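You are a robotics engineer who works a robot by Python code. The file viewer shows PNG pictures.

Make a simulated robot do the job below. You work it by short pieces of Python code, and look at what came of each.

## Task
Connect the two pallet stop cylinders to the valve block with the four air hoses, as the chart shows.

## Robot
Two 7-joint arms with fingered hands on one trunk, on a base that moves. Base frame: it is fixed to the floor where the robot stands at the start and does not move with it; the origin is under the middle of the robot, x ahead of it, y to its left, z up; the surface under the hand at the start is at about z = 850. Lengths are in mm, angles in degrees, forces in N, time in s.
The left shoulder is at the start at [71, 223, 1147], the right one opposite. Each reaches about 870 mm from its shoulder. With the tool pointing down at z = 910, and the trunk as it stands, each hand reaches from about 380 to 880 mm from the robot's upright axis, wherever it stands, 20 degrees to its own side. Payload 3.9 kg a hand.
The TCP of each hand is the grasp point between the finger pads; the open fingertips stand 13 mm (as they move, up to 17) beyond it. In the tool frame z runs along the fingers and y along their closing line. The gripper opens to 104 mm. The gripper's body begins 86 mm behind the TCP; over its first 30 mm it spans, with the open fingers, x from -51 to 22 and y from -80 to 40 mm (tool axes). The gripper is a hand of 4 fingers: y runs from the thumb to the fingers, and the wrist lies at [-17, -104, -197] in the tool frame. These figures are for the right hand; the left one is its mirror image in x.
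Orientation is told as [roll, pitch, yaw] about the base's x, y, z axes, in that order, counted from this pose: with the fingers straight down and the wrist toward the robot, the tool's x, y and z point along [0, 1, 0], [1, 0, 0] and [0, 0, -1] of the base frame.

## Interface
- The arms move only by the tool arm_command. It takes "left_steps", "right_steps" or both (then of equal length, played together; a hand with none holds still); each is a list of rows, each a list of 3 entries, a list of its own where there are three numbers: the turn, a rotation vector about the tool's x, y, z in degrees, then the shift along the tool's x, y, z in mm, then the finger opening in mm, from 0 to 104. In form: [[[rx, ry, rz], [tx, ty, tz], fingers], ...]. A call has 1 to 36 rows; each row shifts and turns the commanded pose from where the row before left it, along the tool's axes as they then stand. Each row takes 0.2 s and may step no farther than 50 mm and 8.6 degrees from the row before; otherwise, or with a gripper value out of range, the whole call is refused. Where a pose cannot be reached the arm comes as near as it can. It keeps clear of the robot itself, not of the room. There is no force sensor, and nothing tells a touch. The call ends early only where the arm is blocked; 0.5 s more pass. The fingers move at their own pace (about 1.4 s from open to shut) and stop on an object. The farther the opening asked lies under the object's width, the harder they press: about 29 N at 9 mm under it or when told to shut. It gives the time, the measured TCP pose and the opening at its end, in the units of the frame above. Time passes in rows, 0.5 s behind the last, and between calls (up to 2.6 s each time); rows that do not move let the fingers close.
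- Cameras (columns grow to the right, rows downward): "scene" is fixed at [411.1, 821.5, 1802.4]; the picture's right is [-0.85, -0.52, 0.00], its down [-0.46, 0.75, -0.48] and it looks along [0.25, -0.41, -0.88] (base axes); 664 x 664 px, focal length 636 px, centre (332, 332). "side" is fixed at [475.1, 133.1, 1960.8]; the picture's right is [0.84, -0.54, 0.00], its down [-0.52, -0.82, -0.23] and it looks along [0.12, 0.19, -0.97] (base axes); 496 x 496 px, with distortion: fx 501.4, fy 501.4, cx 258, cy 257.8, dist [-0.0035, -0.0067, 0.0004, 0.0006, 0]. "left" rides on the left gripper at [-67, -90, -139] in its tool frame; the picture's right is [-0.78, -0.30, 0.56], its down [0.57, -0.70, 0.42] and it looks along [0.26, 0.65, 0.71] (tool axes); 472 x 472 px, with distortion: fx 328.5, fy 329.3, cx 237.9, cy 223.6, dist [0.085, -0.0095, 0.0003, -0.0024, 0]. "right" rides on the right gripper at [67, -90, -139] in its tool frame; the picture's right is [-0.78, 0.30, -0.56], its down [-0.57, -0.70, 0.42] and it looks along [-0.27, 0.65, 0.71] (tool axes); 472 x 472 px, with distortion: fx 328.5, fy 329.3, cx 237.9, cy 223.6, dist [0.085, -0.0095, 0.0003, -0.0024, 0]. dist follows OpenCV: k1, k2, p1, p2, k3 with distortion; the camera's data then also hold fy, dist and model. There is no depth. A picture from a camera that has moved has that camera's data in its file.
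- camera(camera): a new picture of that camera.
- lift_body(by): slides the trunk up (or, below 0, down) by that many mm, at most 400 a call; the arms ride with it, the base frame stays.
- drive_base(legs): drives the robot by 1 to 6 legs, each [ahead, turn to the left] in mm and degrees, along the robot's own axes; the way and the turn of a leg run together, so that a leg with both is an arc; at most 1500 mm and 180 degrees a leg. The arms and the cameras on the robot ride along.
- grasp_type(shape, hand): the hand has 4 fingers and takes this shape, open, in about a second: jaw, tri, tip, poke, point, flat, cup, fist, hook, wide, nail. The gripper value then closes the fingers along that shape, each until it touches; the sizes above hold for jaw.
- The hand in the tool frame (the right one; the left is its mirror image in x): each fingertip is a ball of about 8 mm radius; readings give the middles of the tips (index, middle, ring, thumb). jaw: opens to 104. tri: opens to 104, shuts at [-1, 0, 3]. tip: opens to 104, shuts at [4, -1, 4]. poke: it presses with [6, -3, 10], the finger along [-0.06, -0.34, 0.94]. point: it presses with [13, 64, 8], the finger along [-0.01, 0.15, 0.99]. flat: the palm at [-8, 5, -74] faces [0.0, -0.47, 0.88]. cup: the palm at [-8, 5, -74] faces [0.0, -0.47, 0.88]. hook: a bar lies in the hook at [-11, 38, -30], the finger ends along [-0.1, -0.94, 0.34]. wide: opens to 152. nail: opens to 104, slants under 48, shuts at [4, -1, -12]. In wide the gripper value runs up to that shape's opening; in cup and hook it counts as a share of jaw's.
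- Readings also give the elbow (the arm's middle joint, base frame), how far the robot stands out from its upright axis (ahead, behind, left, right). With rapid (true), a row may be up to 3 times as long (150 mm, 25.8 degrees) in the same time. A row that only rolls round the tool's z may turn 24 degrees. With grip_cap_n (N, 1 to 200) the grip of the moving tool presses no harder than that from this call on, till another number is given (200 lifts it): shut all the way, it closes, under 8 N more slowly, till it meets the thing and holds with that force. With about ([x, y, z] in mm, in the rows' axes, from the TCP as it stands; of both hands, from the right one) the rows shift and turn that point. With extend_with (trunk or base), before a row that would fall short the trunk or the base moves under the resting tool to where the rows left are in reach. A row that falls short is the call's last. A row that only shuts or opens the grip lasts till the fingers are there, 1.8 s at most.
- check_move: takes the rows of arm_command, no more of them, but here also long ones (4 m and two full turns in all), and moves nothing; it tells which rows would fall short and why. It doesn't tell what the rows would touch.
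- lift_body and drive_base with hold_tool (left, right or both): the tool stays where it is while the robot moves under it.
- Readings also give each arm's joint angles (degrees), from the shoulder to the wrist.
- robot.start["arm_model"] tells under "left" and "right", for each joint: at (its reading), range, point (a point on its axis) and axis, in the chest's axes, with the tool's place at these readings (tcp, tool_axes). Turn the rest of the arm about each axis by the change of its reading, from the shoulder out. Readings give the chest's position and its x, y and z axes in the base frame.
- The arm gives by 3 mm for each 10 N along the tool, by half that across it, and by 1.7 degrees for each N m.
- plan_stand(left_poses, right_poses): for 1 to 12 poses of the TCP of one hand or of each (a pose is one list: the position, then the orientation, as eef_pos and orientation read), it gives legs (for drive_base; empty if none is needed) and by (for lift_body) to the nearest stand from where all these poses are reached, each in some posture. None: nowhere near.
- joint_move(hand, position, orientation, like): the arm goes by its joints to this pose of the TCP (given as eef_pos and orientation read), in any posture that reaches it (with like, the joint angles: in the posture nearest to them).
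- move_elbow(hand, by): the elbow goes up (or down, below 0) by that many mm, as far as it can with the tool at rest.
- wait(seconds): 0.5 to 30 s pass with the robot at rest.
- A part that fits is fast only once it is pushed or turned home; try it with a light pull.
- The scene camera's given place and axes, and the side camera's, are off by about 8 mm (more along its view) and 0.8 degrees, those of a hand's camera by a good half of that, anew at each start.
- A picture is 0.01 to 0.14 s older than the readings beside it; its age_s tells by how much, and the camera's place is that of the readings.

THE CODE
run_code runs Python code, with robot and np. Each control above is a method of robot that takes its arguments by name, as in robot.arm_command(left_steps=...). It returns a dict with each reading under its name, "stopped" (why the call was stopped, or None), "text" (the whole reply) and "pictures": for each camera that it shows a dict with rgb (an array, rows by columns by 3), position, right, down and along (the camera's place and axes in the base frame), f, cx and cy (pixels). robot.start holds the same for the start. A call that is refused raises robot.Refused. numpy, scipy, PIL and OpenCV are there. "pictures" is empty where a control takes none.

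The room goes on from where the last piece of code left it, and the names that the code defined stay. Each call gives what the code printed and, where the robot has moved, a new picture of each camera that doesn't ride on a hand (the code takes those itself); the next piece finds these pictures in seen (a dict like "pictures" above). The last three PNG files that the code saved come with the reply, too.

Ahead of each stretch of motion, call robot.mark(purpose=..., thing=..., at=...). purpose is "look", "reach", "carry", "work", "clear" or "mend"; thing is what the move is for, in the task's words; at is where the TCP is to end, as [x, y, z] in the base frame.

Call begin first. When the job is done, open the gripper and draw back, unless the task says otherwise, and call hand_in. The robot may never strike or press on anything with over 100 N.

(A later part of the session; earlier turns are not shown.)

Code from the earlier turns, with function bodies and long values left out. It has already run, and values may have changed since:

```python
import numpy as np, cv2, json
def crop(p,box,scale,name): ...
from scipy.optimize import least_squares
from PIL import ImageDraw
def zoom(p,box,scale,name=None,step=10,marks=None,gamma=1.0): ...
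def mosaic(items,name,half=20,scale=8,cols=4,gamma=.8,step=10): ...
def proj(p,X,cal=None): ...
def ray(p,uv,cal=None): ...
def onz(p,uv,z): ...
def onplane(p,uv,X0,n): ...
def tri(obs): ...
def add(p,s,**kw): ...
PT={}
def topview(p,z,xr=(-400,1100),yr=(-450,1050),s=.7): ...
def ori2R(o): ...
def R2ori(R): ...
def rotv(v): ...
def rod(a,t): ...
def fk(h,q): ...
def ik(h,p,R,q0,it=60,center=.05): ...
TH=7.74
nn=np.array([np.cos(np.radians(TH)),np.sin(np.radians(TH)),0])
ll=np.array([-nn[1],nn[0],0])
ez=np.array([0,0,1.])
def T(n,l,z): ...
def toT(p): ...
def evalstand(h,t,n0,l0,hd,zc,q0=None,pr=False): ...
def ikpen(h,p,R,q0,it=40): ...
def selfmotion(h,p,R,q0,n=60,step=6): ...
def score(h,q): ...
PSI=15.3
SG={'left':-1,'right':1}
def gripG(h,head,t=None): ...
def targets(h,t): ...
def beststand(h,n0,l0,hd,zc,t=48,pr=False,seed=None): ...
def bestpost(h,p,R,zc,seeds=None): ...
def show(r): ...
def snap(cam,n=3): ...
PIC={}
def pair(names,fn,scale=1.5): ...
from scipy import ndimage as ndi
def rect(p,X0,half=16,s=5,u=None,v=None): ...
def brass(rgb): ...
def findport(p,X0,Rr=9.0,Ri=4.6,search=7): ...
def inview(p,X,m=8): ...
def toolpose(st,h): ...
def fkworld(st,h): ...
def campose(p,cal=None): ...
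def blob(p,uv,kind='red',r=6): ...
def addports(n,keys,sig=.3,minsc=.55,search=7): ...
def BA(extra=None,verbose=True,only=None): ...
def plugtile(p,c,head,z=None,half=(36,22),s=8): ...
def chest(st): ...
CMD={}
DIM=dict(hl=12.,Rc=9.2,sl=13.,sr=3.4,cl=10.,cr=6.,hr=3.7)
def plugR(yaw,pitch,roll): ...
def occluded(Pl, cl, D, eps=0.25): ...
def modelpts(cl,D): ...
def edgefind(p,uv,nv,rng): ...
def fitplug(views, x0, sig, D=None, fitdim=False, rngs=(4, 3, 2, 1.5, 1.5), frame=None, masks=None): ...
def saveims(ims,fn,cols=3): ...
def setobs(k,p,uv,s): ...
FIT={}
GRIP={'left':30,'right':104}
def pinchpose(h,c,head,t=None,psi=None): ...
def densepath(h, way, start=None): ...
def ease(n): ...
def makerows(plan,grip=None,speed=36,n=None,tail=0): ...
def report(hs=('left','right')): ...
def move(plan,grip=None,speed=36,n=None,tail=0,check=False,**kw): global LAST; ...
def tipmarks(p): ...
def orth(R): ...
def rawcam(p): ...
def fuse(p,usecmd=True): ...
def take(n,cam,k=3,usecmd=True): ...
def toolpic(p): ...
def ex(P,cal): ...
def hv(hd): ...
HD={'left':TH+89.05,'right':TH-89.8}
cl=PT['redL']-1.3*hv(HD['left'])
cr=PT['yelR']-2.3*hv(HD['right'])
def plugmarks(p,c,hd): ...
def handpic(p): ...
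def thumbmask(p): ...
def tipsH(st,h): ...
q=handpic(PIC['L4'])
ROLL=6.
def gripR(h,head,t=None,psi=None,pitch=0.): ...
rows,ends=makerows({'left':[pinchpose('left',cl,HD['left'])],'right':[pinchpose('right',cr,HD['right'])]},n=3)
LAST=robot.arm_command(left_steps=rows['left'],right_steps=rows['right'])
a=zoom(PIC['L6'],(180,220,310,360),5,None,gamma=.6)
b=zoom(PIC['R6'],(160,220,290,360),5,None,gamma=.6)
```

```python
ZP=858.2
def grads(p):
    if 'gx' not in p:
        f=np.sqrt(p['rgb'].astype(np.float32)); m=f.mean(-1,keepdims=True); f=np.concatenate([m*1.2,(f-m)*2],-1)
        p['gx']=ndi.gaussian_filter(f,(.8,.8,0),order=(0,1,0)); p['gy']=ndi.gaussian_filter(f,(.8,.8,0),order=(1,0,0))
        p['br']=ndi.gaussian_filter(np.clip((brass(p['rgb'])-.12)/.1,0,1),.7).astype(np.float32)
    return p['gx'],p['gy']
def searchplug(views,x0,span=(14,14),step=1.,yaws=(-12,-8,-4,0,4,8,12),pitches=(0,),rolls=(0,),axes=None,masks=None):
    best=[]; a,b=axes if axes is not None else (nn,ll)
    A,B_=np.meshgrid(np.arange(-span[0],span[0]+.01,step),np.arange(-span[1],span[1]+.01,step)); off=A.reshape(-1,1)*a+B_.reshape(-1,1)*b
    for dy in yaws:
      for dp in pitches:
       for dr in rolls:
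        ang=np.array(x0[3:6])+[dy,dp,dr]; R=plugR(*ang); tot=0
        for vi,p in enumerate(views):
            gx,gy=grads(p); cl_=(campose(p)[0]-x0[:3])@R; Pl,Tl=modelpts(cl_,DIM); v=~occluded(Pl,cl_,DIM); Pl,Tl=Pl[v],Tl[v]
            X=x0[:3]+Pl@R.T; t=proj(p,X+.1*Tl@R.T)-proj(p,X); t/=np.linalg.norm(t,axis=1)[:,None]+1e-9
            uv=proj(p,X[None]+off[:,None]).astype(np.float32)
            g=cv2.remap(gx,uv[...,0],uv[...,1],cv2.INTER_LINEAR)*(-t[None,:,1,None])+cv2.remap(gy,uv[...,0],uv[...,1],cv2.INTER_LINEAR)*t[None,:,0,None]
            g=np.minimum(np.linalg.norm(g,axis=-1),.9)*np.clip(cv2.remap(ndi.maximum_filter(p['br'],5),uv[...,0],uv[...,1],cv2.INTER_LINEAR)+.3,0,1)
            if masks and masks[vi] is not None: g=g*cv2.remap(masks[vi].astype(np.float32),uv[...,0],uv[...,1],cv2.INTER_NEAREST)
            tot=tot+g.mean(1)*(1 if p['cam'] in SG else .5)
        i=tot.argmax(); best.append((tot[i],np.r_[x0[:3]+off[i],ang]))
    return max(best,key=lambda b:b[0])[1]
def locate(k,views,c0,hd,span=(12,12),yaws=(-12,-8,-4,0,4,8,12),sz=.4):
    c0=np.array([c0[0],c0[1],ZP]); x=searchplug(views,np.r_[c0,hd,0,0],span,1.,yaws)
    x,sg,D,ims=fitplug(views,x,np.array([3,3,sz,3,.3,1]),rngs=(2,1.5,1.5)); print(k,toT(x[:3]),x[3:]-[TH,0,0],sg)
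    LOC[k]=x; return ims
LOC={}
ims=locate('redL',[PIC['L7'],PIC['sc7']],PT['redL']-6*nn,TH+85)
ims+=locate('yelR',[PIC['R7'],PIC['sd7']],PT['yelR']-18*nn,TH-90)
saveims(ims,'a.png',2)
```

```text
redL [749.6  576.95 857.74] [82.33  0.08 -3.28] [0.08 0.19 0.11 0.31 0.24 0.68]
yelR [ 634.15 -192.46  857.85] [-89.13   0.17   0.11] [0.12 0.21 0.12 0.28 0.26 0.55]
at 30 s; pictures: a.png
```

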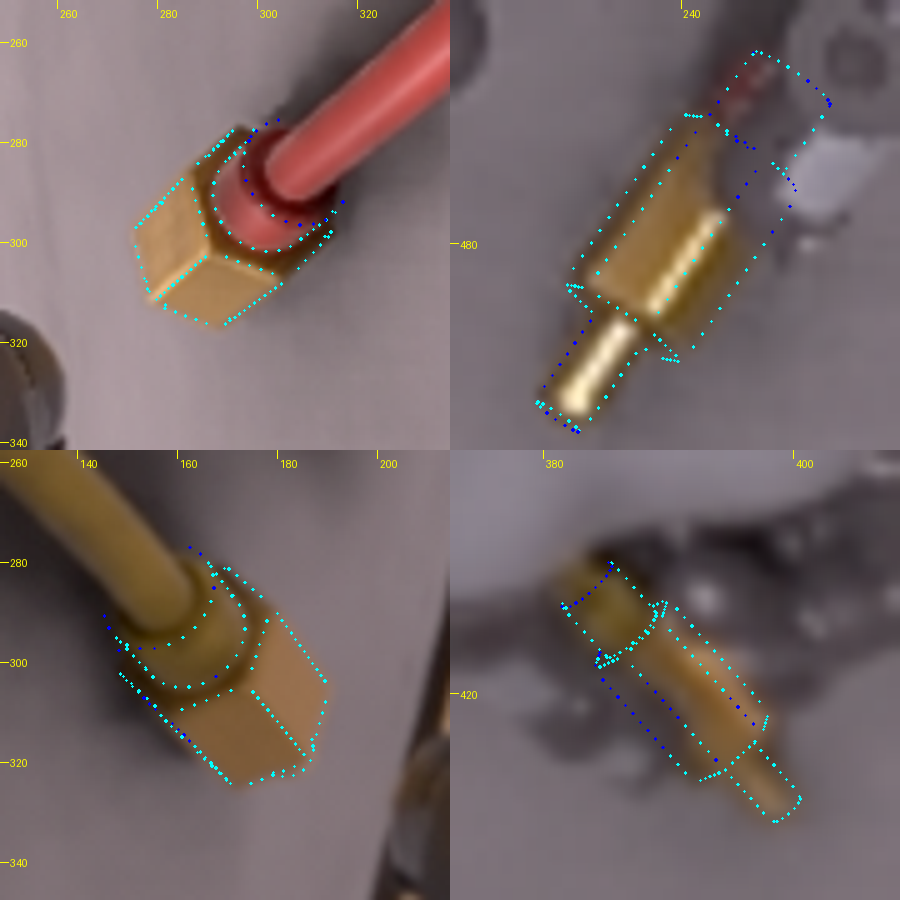

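```python
HD['left']=LOC['redL'][3]; cl=LOC['redL'][:3]-1.0*hv(HD['left']); cl[2]=858.9
robot.mark(purpose='reach',thing='red air hose, left end',at=cl.round().tolist())
move({'left':[pinchpose('left',cl,HD['left'])]},n=5)
def inhand(h,n,x0,search=False,sig=(1.5,2,2,6,6,15),span=(4,4),**kw):
    p=take(n,h,usecmd=False); q=handpic(p); m=thumbmask(p); x0=np.array(x0,float)
    if search: x0=searchplug([q],x0,span,.7,axes=(np.array([0,1.,0]),ez),masks=[m],**(kw or dict(yaws=(-8,0,8),pitches=(-6,0,6),rolls=(-20,-10,0,10,20,30))))
    x,sg,D,ims=fitplug([q],x0,np.array(sig),rngs=(2.5,2,1.5,1.5),masks=[m]); FIT[n]=x
    print(n,'plug',x,'sd',sg,'tip',x[:3]+plugR(*x[3:])@[25,0,0]); print('   fingertips',tipsH(p['state'],h).round(1).tolist(),'w',p['state'][h+'_gripper_width'])
    return x,ims[0]
x,im1=inhand('left','L8',[1,0,-1.2,0,0,0],sig=(1,2,2,1,1,4))
def squeeze(h,cap,nrows=1):
    global LAST
    hs=[h] if isinstance(h,str) else h
    LAST=robot.arm_command(**{k+'_steps':[[[0,0,0],[0,0,0],0]]*nrows for k in hs},grip_cap_n=cap)
    for k in hs: GRIP[k]=0
    report(hs)
squeeze('left',4,2)
x,im2=inhand('left','L9',x,True)
saveims([im1,im2],'a.png')
zoom(PIC['L9'],(180,220,310,360),6,'b.png',gamma=.6)
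zoom(take('sc9','scene'),(205,400,305,500),8,'c.png',gamma=.7)
```

```text
left pinch [750.36 575.81 859.55] err [ 0.87 -0.17  0.66] [ 0.37 -0.13  0.25] w 30.0 tips [-9.8, 22.1, 3.7] [0.9, -24.6, 3.4] q [ 28.  30. -57.  68. -22. -73.  52.]
t 31.5 stopped None
L8 plug [ 0.73  0.66 -2.19  0.33 -0.21  0.58] sd [0.86 0.32 0.19 0.39 0.31 0.93] tip [25.73  0.8  -2.28]
   fingertips [[0.7, -23.9, -2.3], [-0.8, 23.9, 1.4]] w 30.0
left pinch [749.6  575.3  862.15] err [ 0.1  -0.67  3.26] [ 0.2  -0.26 -0.07] w 5.9 tips [-7.8, 12.5, 5.6] [1.2, -14.6, 3.4] q [ 28.  30. -57.  69. -22. -73.  52.]
t 33.2 stopped None
L9 plug [ 2.79  0.56 -2.76  2.37  5.66  3.38] sd [1.88 0.84 0.43 1.03 0.57 1.35] tip [27.64  1.59 -0.29]
   fingertips [[1.7, -14.0, -3.0], [1.1, 14.1, 2.6]] w 5.9
at 33 s; pictures: scene, side, a.png, b.png, c.png
```

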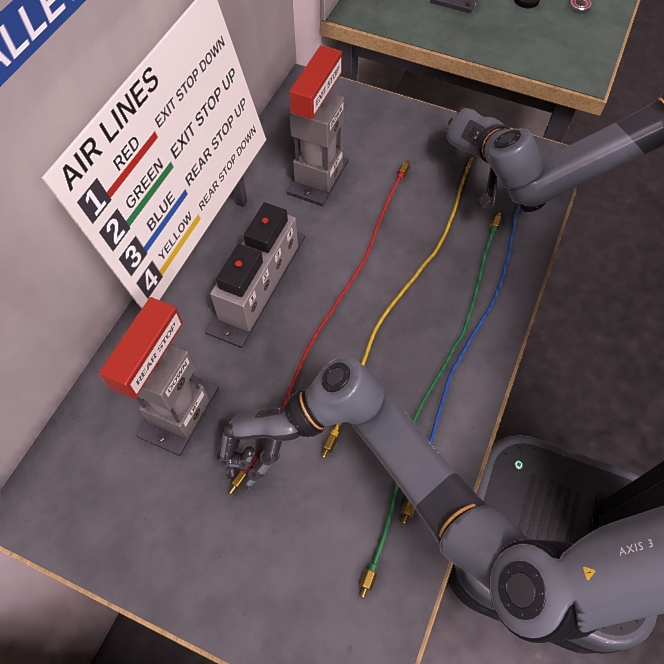

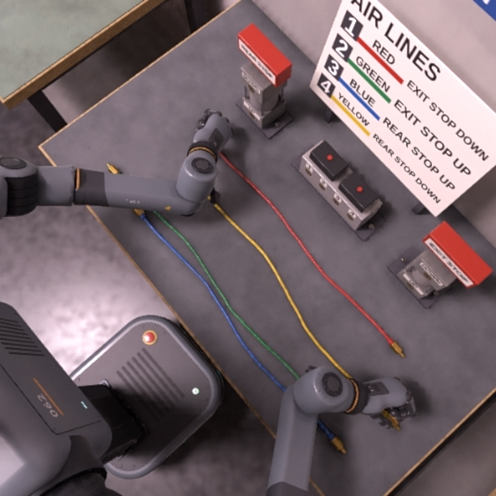

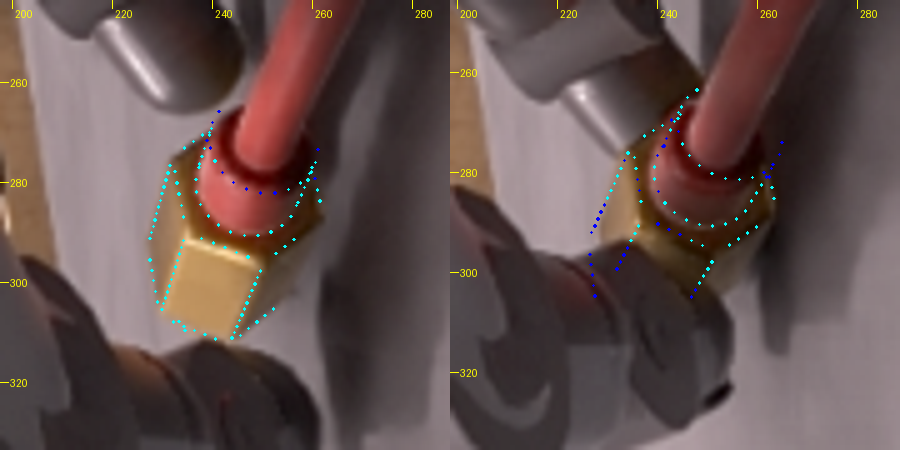

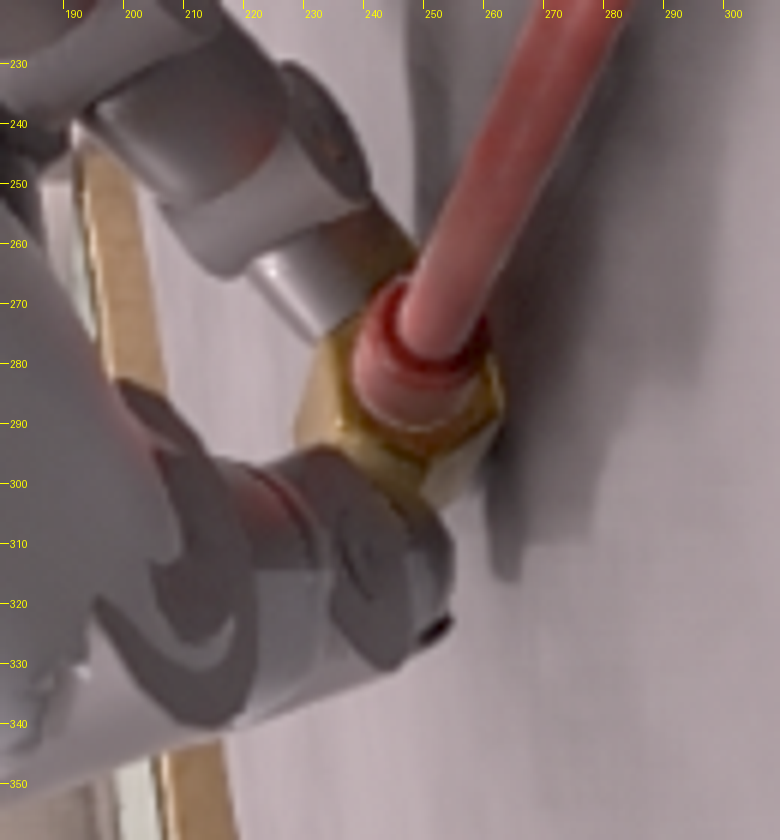

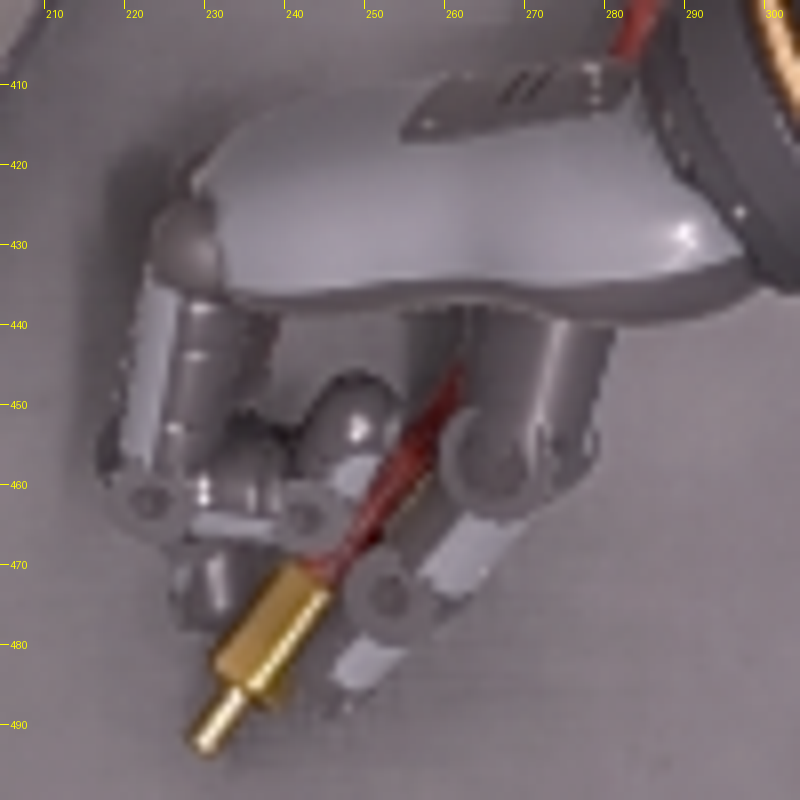

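```python
robot.mark(purpose='carry',thing='red air hose, left end',at=(cl+20*ez).round().tolist())
move({'left':[pinchpose('left',cl+20*ez,HD['left'])]},n=4)
x,im1=inhand('left','L10',FIT['L9'],True)
saveims([im1],'a.png')
zoom(PIC['L10'],(180,220,310,360),6,'b.png',gamma=.6)
zoom(take('sc10','scene'),(205,400,305,500),8,'c.png',gamma=.7)
```

```text
left pinch [749.51 577.1  878.66] err [ 0.04  1.15 -0.24] [-0.07  0.09  0.01] w 0.1 tips [-7.8, 4.2, 3.9] [-0.1, -7.5, 2.5] q [ 28.  31. -55.  73. -21. -75.  49.]
t 34.5 stopped None
L10 plug [ 2.47  0.71 -6.37  3.29 -3.12 11.01] sd [1.32 0.48 0.33 0.8  0.47 1.88] tip [27.39  2.15 -7.73]
   fingertips [[-1.0, -5.9, -2.6], [0.9, 6.9, 2.9]] w 0.1
at 35 s; pictures: scene, side, a.png, b.png, c.png
```

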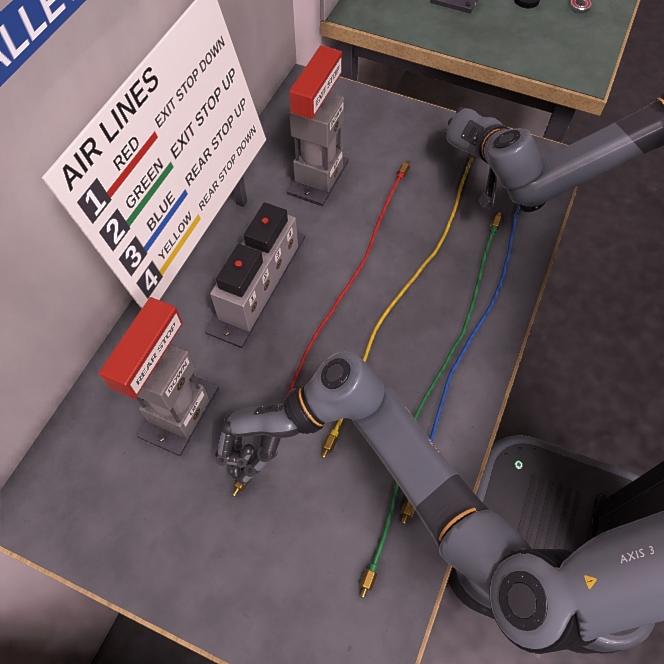

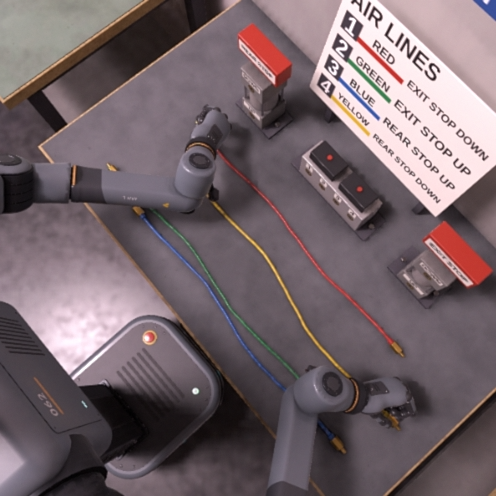

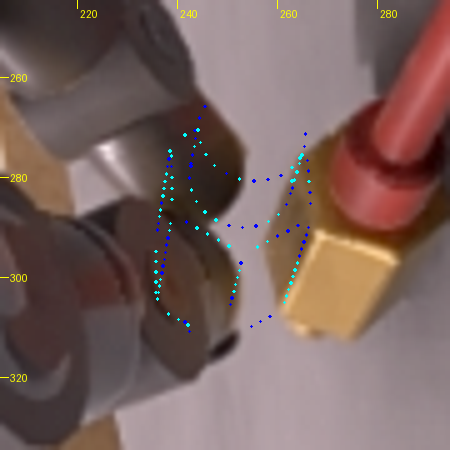

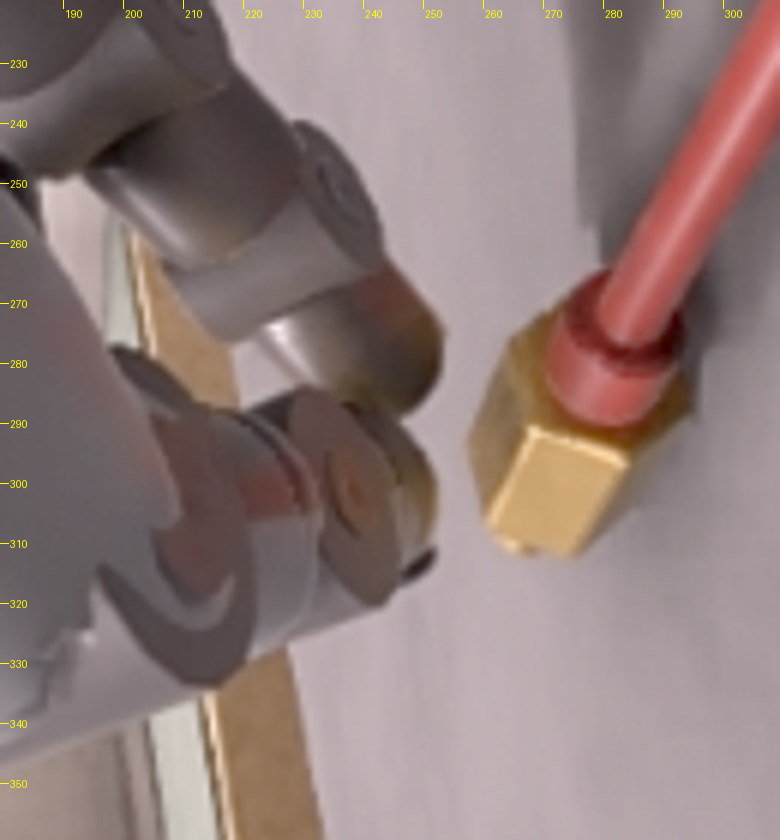

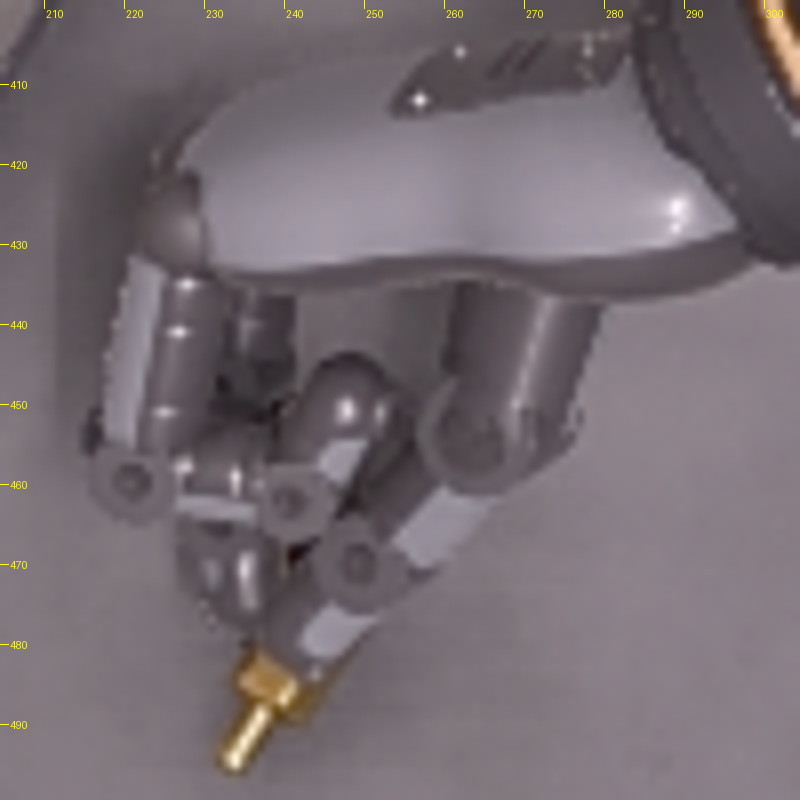

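```python
fuse(PIC['L10'])
ims=locate('redL',[PIC['L10']],LOC['redL'][:3]-4*nn+4*ll,TH+85,span=(8,8))
ims+=locate('redL',[PIC['L10'],PIC['sc10']],LOC['redL'][:3],LOC['redL'][3],span=(3,3),yaws=(-2,0,2))
saveims(ims,'a.png')
```

```text
redL [745.92 577.7  858.19] [84.33 -0.14  0.44] [0.29 0.84 0.27 0.31 0.24 0.7 ]
redL [746.18 578.14 858.03] [84.5  -0.18  0.48] [0.09 0.2  0.09 0.29 0.24 0.71]
at 35 s; pictures: a.png
```

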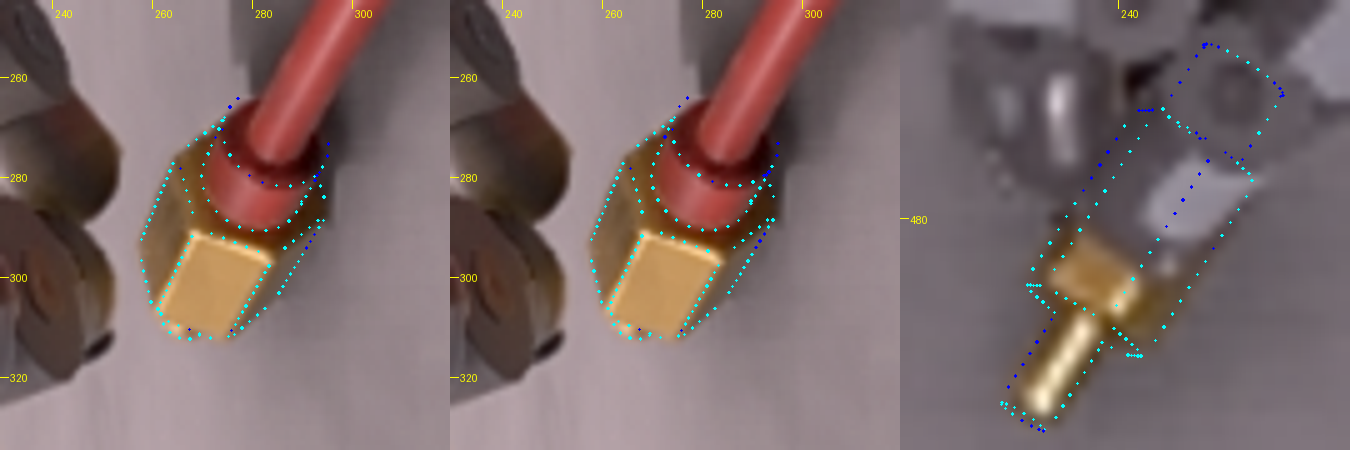

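```python
ROLL=-2.; GR={h:gripR(h,0) for h in SG}
HD['left']=LOC['redL'][3]; cl=LOC['redL'][:3]-3.5*hv(HD['left']); cl[2]=858.5
robot.mark(purpose='mend',thing='red air hose, left end (regrip)',at=cl.round().tolist())
move({'left':[pinchpose('left',cl+19*ez,HD['left']),pinchpose('left',cl,HD['left'])]},grip={'left':26},n=8,grip_cap_n=10)
x,im1=inhand('left','L11',[3.5,0,-1.2,0,0,0],sig=(1,2,2,1,1,4))
squeeze('left',10,2)
x,im2=inhand('left','L12',x,True)
saveims([im1,im2],'a.png')
zoom(PIC['L12'],(180,220,310,360),6,'b.png',gamma=.6)
zoom(take('sc12','scene'),(205,400,305,500),8,'c.png',gamma=.7)
```

```text
left pinch [745.43 575.77 859.92] err [-0.38  1.09  1.42] [0.22 0.33 0.18] w 26.3 tips [-9.0, 20.2, 3.3] [0.9, -20.2, 2.9] q [ 26.  29. -57.  69. -29. -74.  61.]
t 36.5 stopped None
L11 plug [ 3.68 -0.59 -2.06  0.11  0.75  0.69] sd [0.85 0.36 0.14 0.47 0.35 0.84] tip [28.68 -0.54 -1.74]
   fingertips [[0.6, -21.9, 1.4], [-0.4, 19.6, -0.6]] w 26.3
left pinch [745.38 575.35 858.82] err [-0.44  0.69  0.32] [-0.06  0.27  0.21] w 11.8 tips [-7.8, 12.3, 3.9] [1.9, -16.0, 3.1] q [ 26.  29. -57.  68. -29. -73.  61.]
t 37.8 stopped None
L12 plug [ 25.41 -11.91  -4.33  -6.11   3.47  31.36] sd [2.16 0.87 0.31 0.64 0.46 1.04] tip [ 50.22 -14.57  -2.82]
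   fingertips [[0.4, -14.0, 0.1], [1.1, 15.9, 1.0]] w 11.8
at 38 s; pictures: scene, side, a.png, b.png, c.png
```

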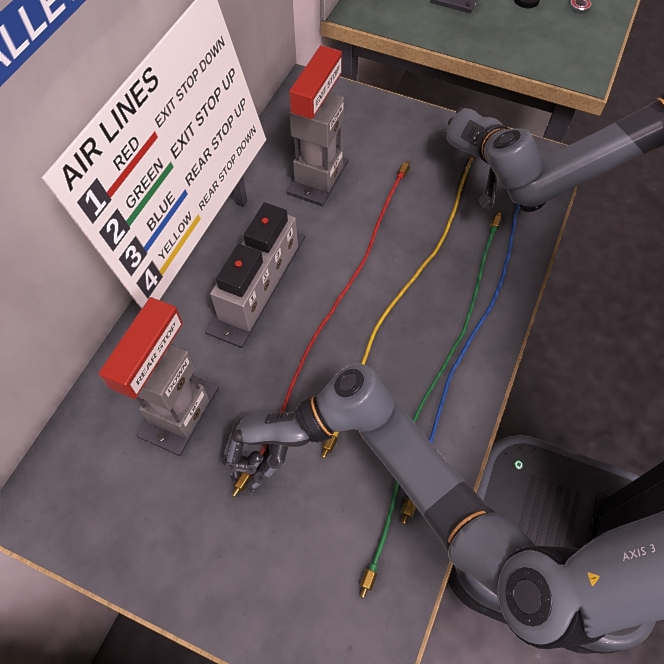

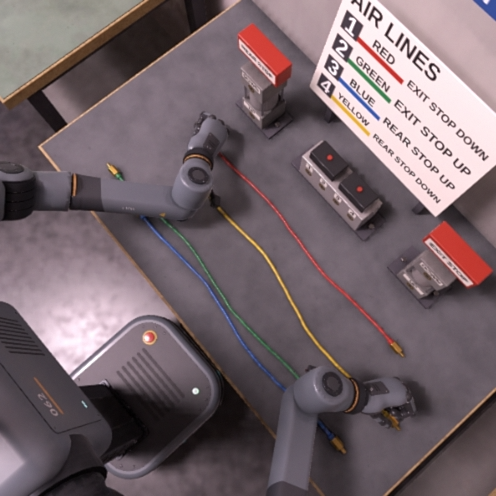

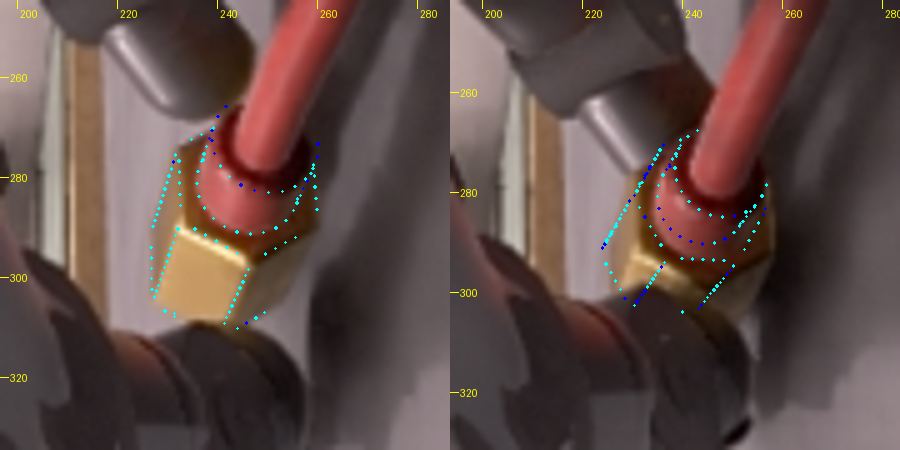

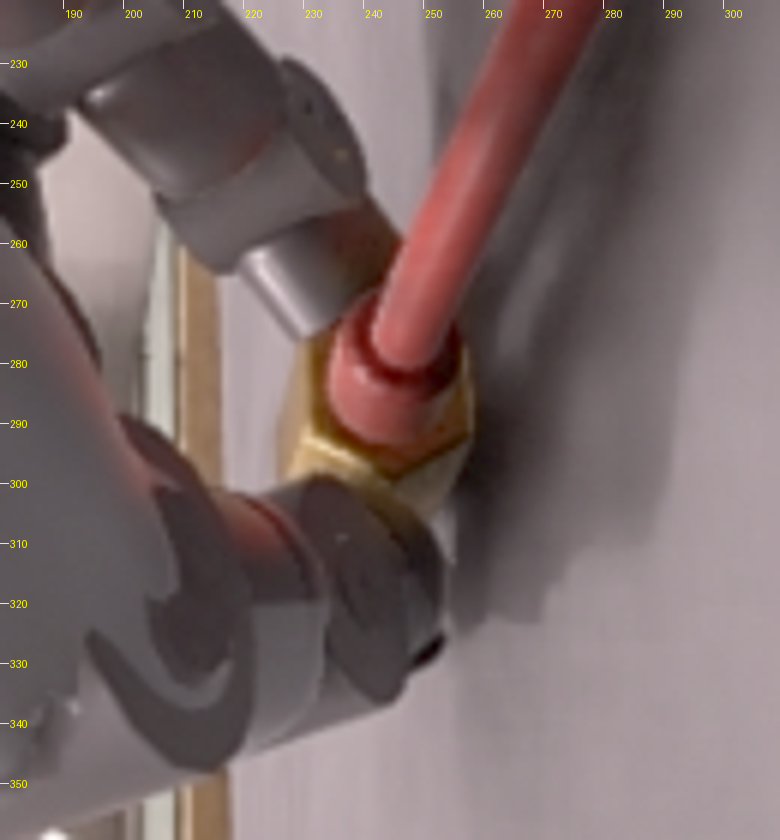

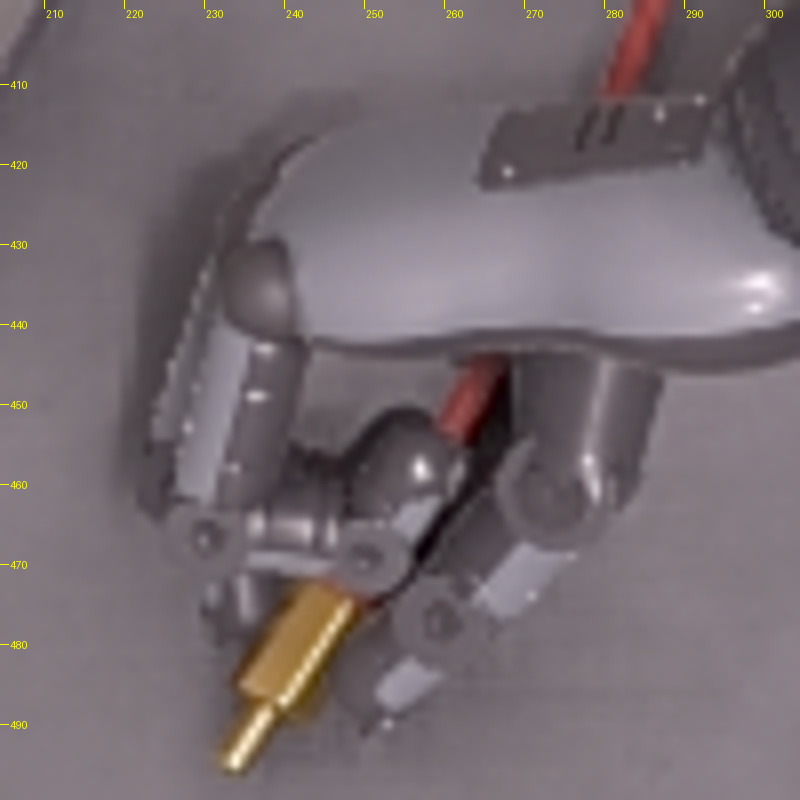

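```python
_ls=least_squares
def fitplug(views,x0,sig,D=None,rngs=(4,3,2,1.5,1.5),masks=None,prior=None):
    D=dict(D or DIM); x=np.array(x0,float); x0=x.copy() if prior is None else np.array(prior,float)
    W=lambda x,Pl: x[:3]+Pl@plugR(*x[3:6]).T
    for rng in rngs:
        data=[]
        for vi,p in enumerate(views):
            cl=(campose(p)[0]-x[:3])@plugR(*x[3:6]); Pl,Tl=modelpts(cl,D); vis=~occluded(Pl,cl,D)
            uv=proj(p,W(x,Pl)); t=proj(p,W(x,Pl+Tl*.1))-uv; t/=np.linalg.norm(t,axis=1)[:,None]+1e-9; nv=np.c_[-t[:,1],t[:,0]]
            n=p['rgb'].shape[0]; vis&=(uv>3).all(1)&(uv<n-4).all(1)
            if masks and masks[vi] is not None:
                ii=np.clip(uv.round().astype(int),0,n-1); vis&=masks[vi][ii[:,1],ii[:,0]]
            off,w=edgefind(p,uv,nv,rng if p['cam'] in SG else min(rng,1.5))
            w=w*np.where(Pl[:,0]<-D['hl']-D['cl']+.1,.4,1)
            data.append((p,Pl,vis,uv+nv*off[:,None],nv,w*vis))
        def f(z):
            r=np.concatenate([((proj(p,W(z,Pl))-m)*nv).sum(1)*w/.7 for p,Pl,vis,m,nv,w in data])
            return np.r_[np.sign(r)*np.sqrt(1.7*np.log1p(r*r/1.7)),(z-x0)/sig]
        s=_ls(f,x,max_nfev=25); x=s.x
    sg=np.sqrt(np.diag(np.linalg.inv(s.jac.T@s.jac))); ims=[]
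    for p,Pl,vis,m,nv,w in data:
        uv=proj(p,W(x,Pl)); c=proj(p,x[:3]); half=int(np.clip(32*p['f']/np.linalg.norm(campose(p)[0]-x[:3])*(.6 if p['cam'] in SG else 1),16,45)); scl=450/(2*half)
        box=(int(c[0])-half,int(c[1])-half,int(c[0])+half,int(c[1])+half); im=zoom(p,box,scl,None,20,None,.7).resize((450,450)); d=ImageDraw.Draw(im)
        for a,b,v,ww in zip(uv,m,vis,w):
            if v:
                A=(a-box[:2]+.5)*scl; d.ellipse([A[0]-1.2,A[1]-1.2,A[0]+1.2,A[1]+1.2],fill=(0,255,255) if ww>.1 and np.linalg.norm(a-b)<1.2 else (0,0,255))
        ims.append(np.array(im))
    return x,sg,D,ims
robot.mark(purpose='carry',thing='red air hose, left end',at=(cl+20*ez).round().tolist())
move({'left':[pinchpose('left',cl+20*ez,HD['left'])]},n=4)
x,im1=inhand('left','L13',[4,0.5,-1,-2,0,0],True,sig=(1,2,2,5,5,10),yaws=(-4,0,4),pitches=(-6,0,6),rolls=(-10,0,10),span=(2.8,2.8))
saveims([im1],'a.png')
zoom(PIC['L13'],(180,220,310,360),6,'b.png',gamma=.6)
zoom(take('sc13','scene'),(205,400,305,500),8,'c.png',gamma=.7)
```

```text
left pinch [745.2  574.06 879.22] err [-0.61 -0.59  0.72] [-0.08  0.37  0.21] w 5.1 tips [-7.1, 6.9, 3.3] [-0.7, -9.8, 2.0] q [ 26.  32. -56.  73. -27. -76.  59.]
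t 39.1 stopped None
L13 plug [ 4.05  2.06 -3.74 -4.53 -3.32  1.7 ] sd [0.87 0.37 0.18 1.   0.53 1.29] tip [28.93  0.09 -5.18]
   fingertips [[-0.5, -8.6, -0.3], [-0.3, 9.2, 1.3]] w 5.1
at 39 s; pictures: scene, side, a.png, b.png, c.png
```

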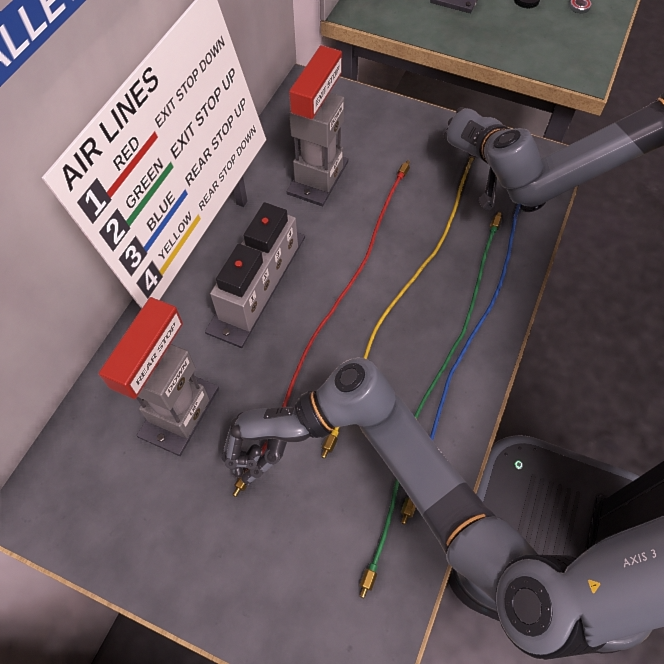

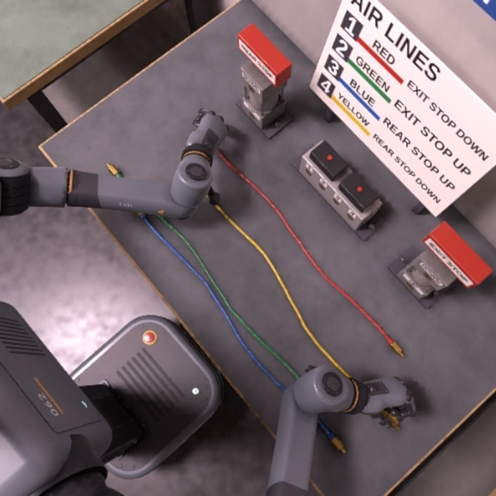

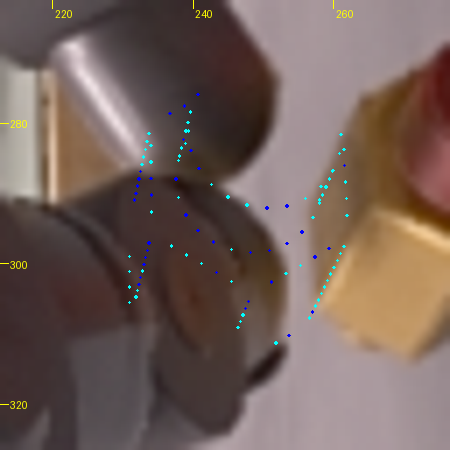

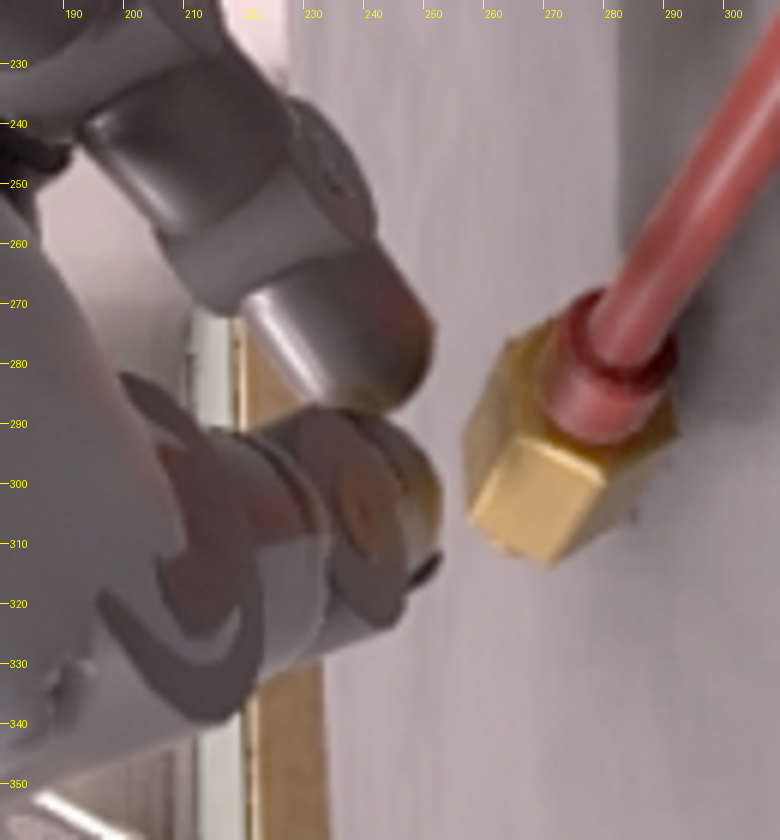

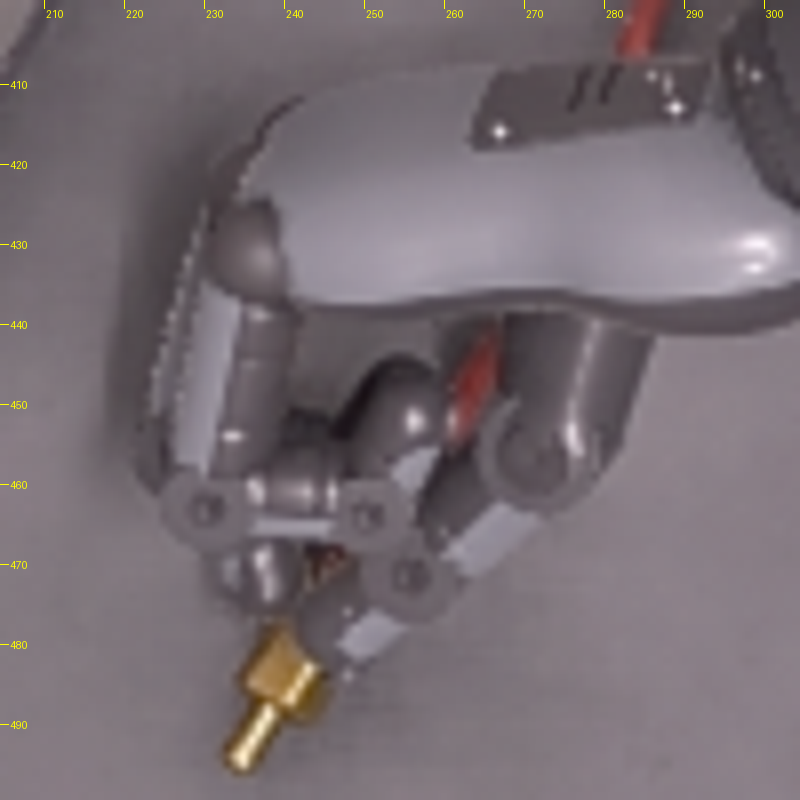

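```python
print(LAST['text'][:400])
fuse(PIC['L13'])
ims=locate('redL',[PIC['L13']],LOC['redL'][:3],LOC['redL'][3],span=(5,5),yaws=(-4,0,4))
ims+=locate('redL',[PIC['L13'],PIC['sc13']],LOC['redL'][:3],LOC['redL'][3],span=(2,2),yaws=(-1,0,1))
HD['left']=LOC['redL'][3]; cl=LOC['redL'][:3]-2.5*hv(HD['left']); cl[2]=857.2
robot.mark(purpose='mend',thing='red air hose, left end (regrip)',at=cl.round().tolist())
move({'left':[pinchpose('left',cl+20*ez,HD['left']),pinchpose('left',cl,HD['left'])]},grip={'left':25},n=7,grip_cap_n=16)
x,im1=inhand('left','L14',[2.5,0,-1.,0,0,0],sig=(1,2,2,1,1,4))
squeeze('left',16,4)
x,im2=inhand('left','L15',x,True,sig=(1,2,2,5,5,10),yaws=(-4,0,4),pitches=(-4,0,4),rolls=(-20,-10,0,10,20),span=(2.8,2.8))
ims=[im1,im2]
if abs(tipsH(LAST,'left')[1][1]-tipsH(LAST,'left')[0][1])>25:
    move({'left':[pinchpose('left',cl+6*ez,HD['left'])]},n=3)
    x,im3=inhand('left','L16',x,True,sig=(1,2,2,5,5,10),yaws=(-4,0,4),pitches=(-4,0,4),rolls=(-20,-10,0,10,20),span=(4.2,4.2)); ims.append(im3)
saveims(ims,'a.png')
saveims([np.array(zoom(PIC[n],(195,235,295,345),5,None,gamma=.6)) for n in ('L14','L15','L16') if n in PIC],'b.png')
```

```text
time_s: 39.1
left_eef_pos: [661.0, 669.6, 884.6]
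left_orientation: [46.6, -12.9, 12.9]
left_gripper_width: 5.1
left_shape: tip
left_fingertips: [[-7.1, 6.9, 3.3], [11.8, -3.7, -48.4], [29.9, -7.3, -55.9], [-0.7, -9.8, 2.0]]
left_joint angles: [26.2, 31.6, -56.3, 73.2, -27.3, -75.7, 58.7]
left_elbow: [257.7, 651.6, 1104.3]
right_eef_pos: [663.5, -97.5, 895.5]
right_orientation: [-47.9, -5.4, -2.2]

redL [744.98 577.69 858.5 ] [84.75 -0.09  0.18] [0.31 0.93 0.24 0.35 0.22 0.62]
redL [744.97 577.65 858.52] [84.92 -0.15  0.02] [0.09 0.18 0.08 0.3  0.22 0.61]
left pinch [743.48 573.8  858.92] err [-1.27 -1.36  1.72] [-0.02  0.07 -0.02] w 24.6 tips [-8.3, 18.8, 4.7] [2.1, -21.4, 1.4] q [ 26.  30. -57.  69. -28. -74.  61.]
t 41.0 stopped None
L14 plug [ 2.98 -0.34 -1.12 -0.43  0.48  0.64] sd [0.83 0.35 0.14 0.44 0.32 0.81] tip [27.98 -0.52 -0.91]
   fingertips [[1.9, -20.4, 0.7], [-1.0, 21.2, 1.0]] w 24.6
left pinch [746.19 574.96 859.62] err [ 1.41 -0.21  2.42] [ 0.17 -0.29  0.11] w 11.3 tips [-7.9, 11.6, 3.2] [2.9, -11.9, 2.1] q [ 26.  30. -57.  69. -29. -74.  62.]
t 42.9 stopped None
L15 plug [ 3.18 -3.91 -1.6  -7.23  0.18 28.87] sd [0.87 0.38 0.18 0.69 0.55 1.27] tip [27.98 -7.05 -1.52]
   fingertips [[-0.3, -13.3, 0.3], [1.7, 12.3, 3.3]] w 11.3
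left pinch [745.24 574.69 865.12] err [ 0.46 -0.49  1.92] [ 0.24 -0.17  0.03] w 8.9 tips [-7.2, 3.8, 0.4] [3.2, -5.6, 0.9] q [ 26.  30. -57.  70. -28. -75.  61.]
t 44.0 stopped None
L16 plug [ 3.39  1.67 -6.4  -8.22 -3.92 30.89] sd [0.88 0.34 0.2  0.56 0.49 1.05] tip [28.07 -1.9  -8.11]
   fingertips [[-3.3, -5.6, 0.9], [2.2, 6.4, 5.8]] w 8.9
at 44 s; pictures: scene, side, a.png, b.png
```

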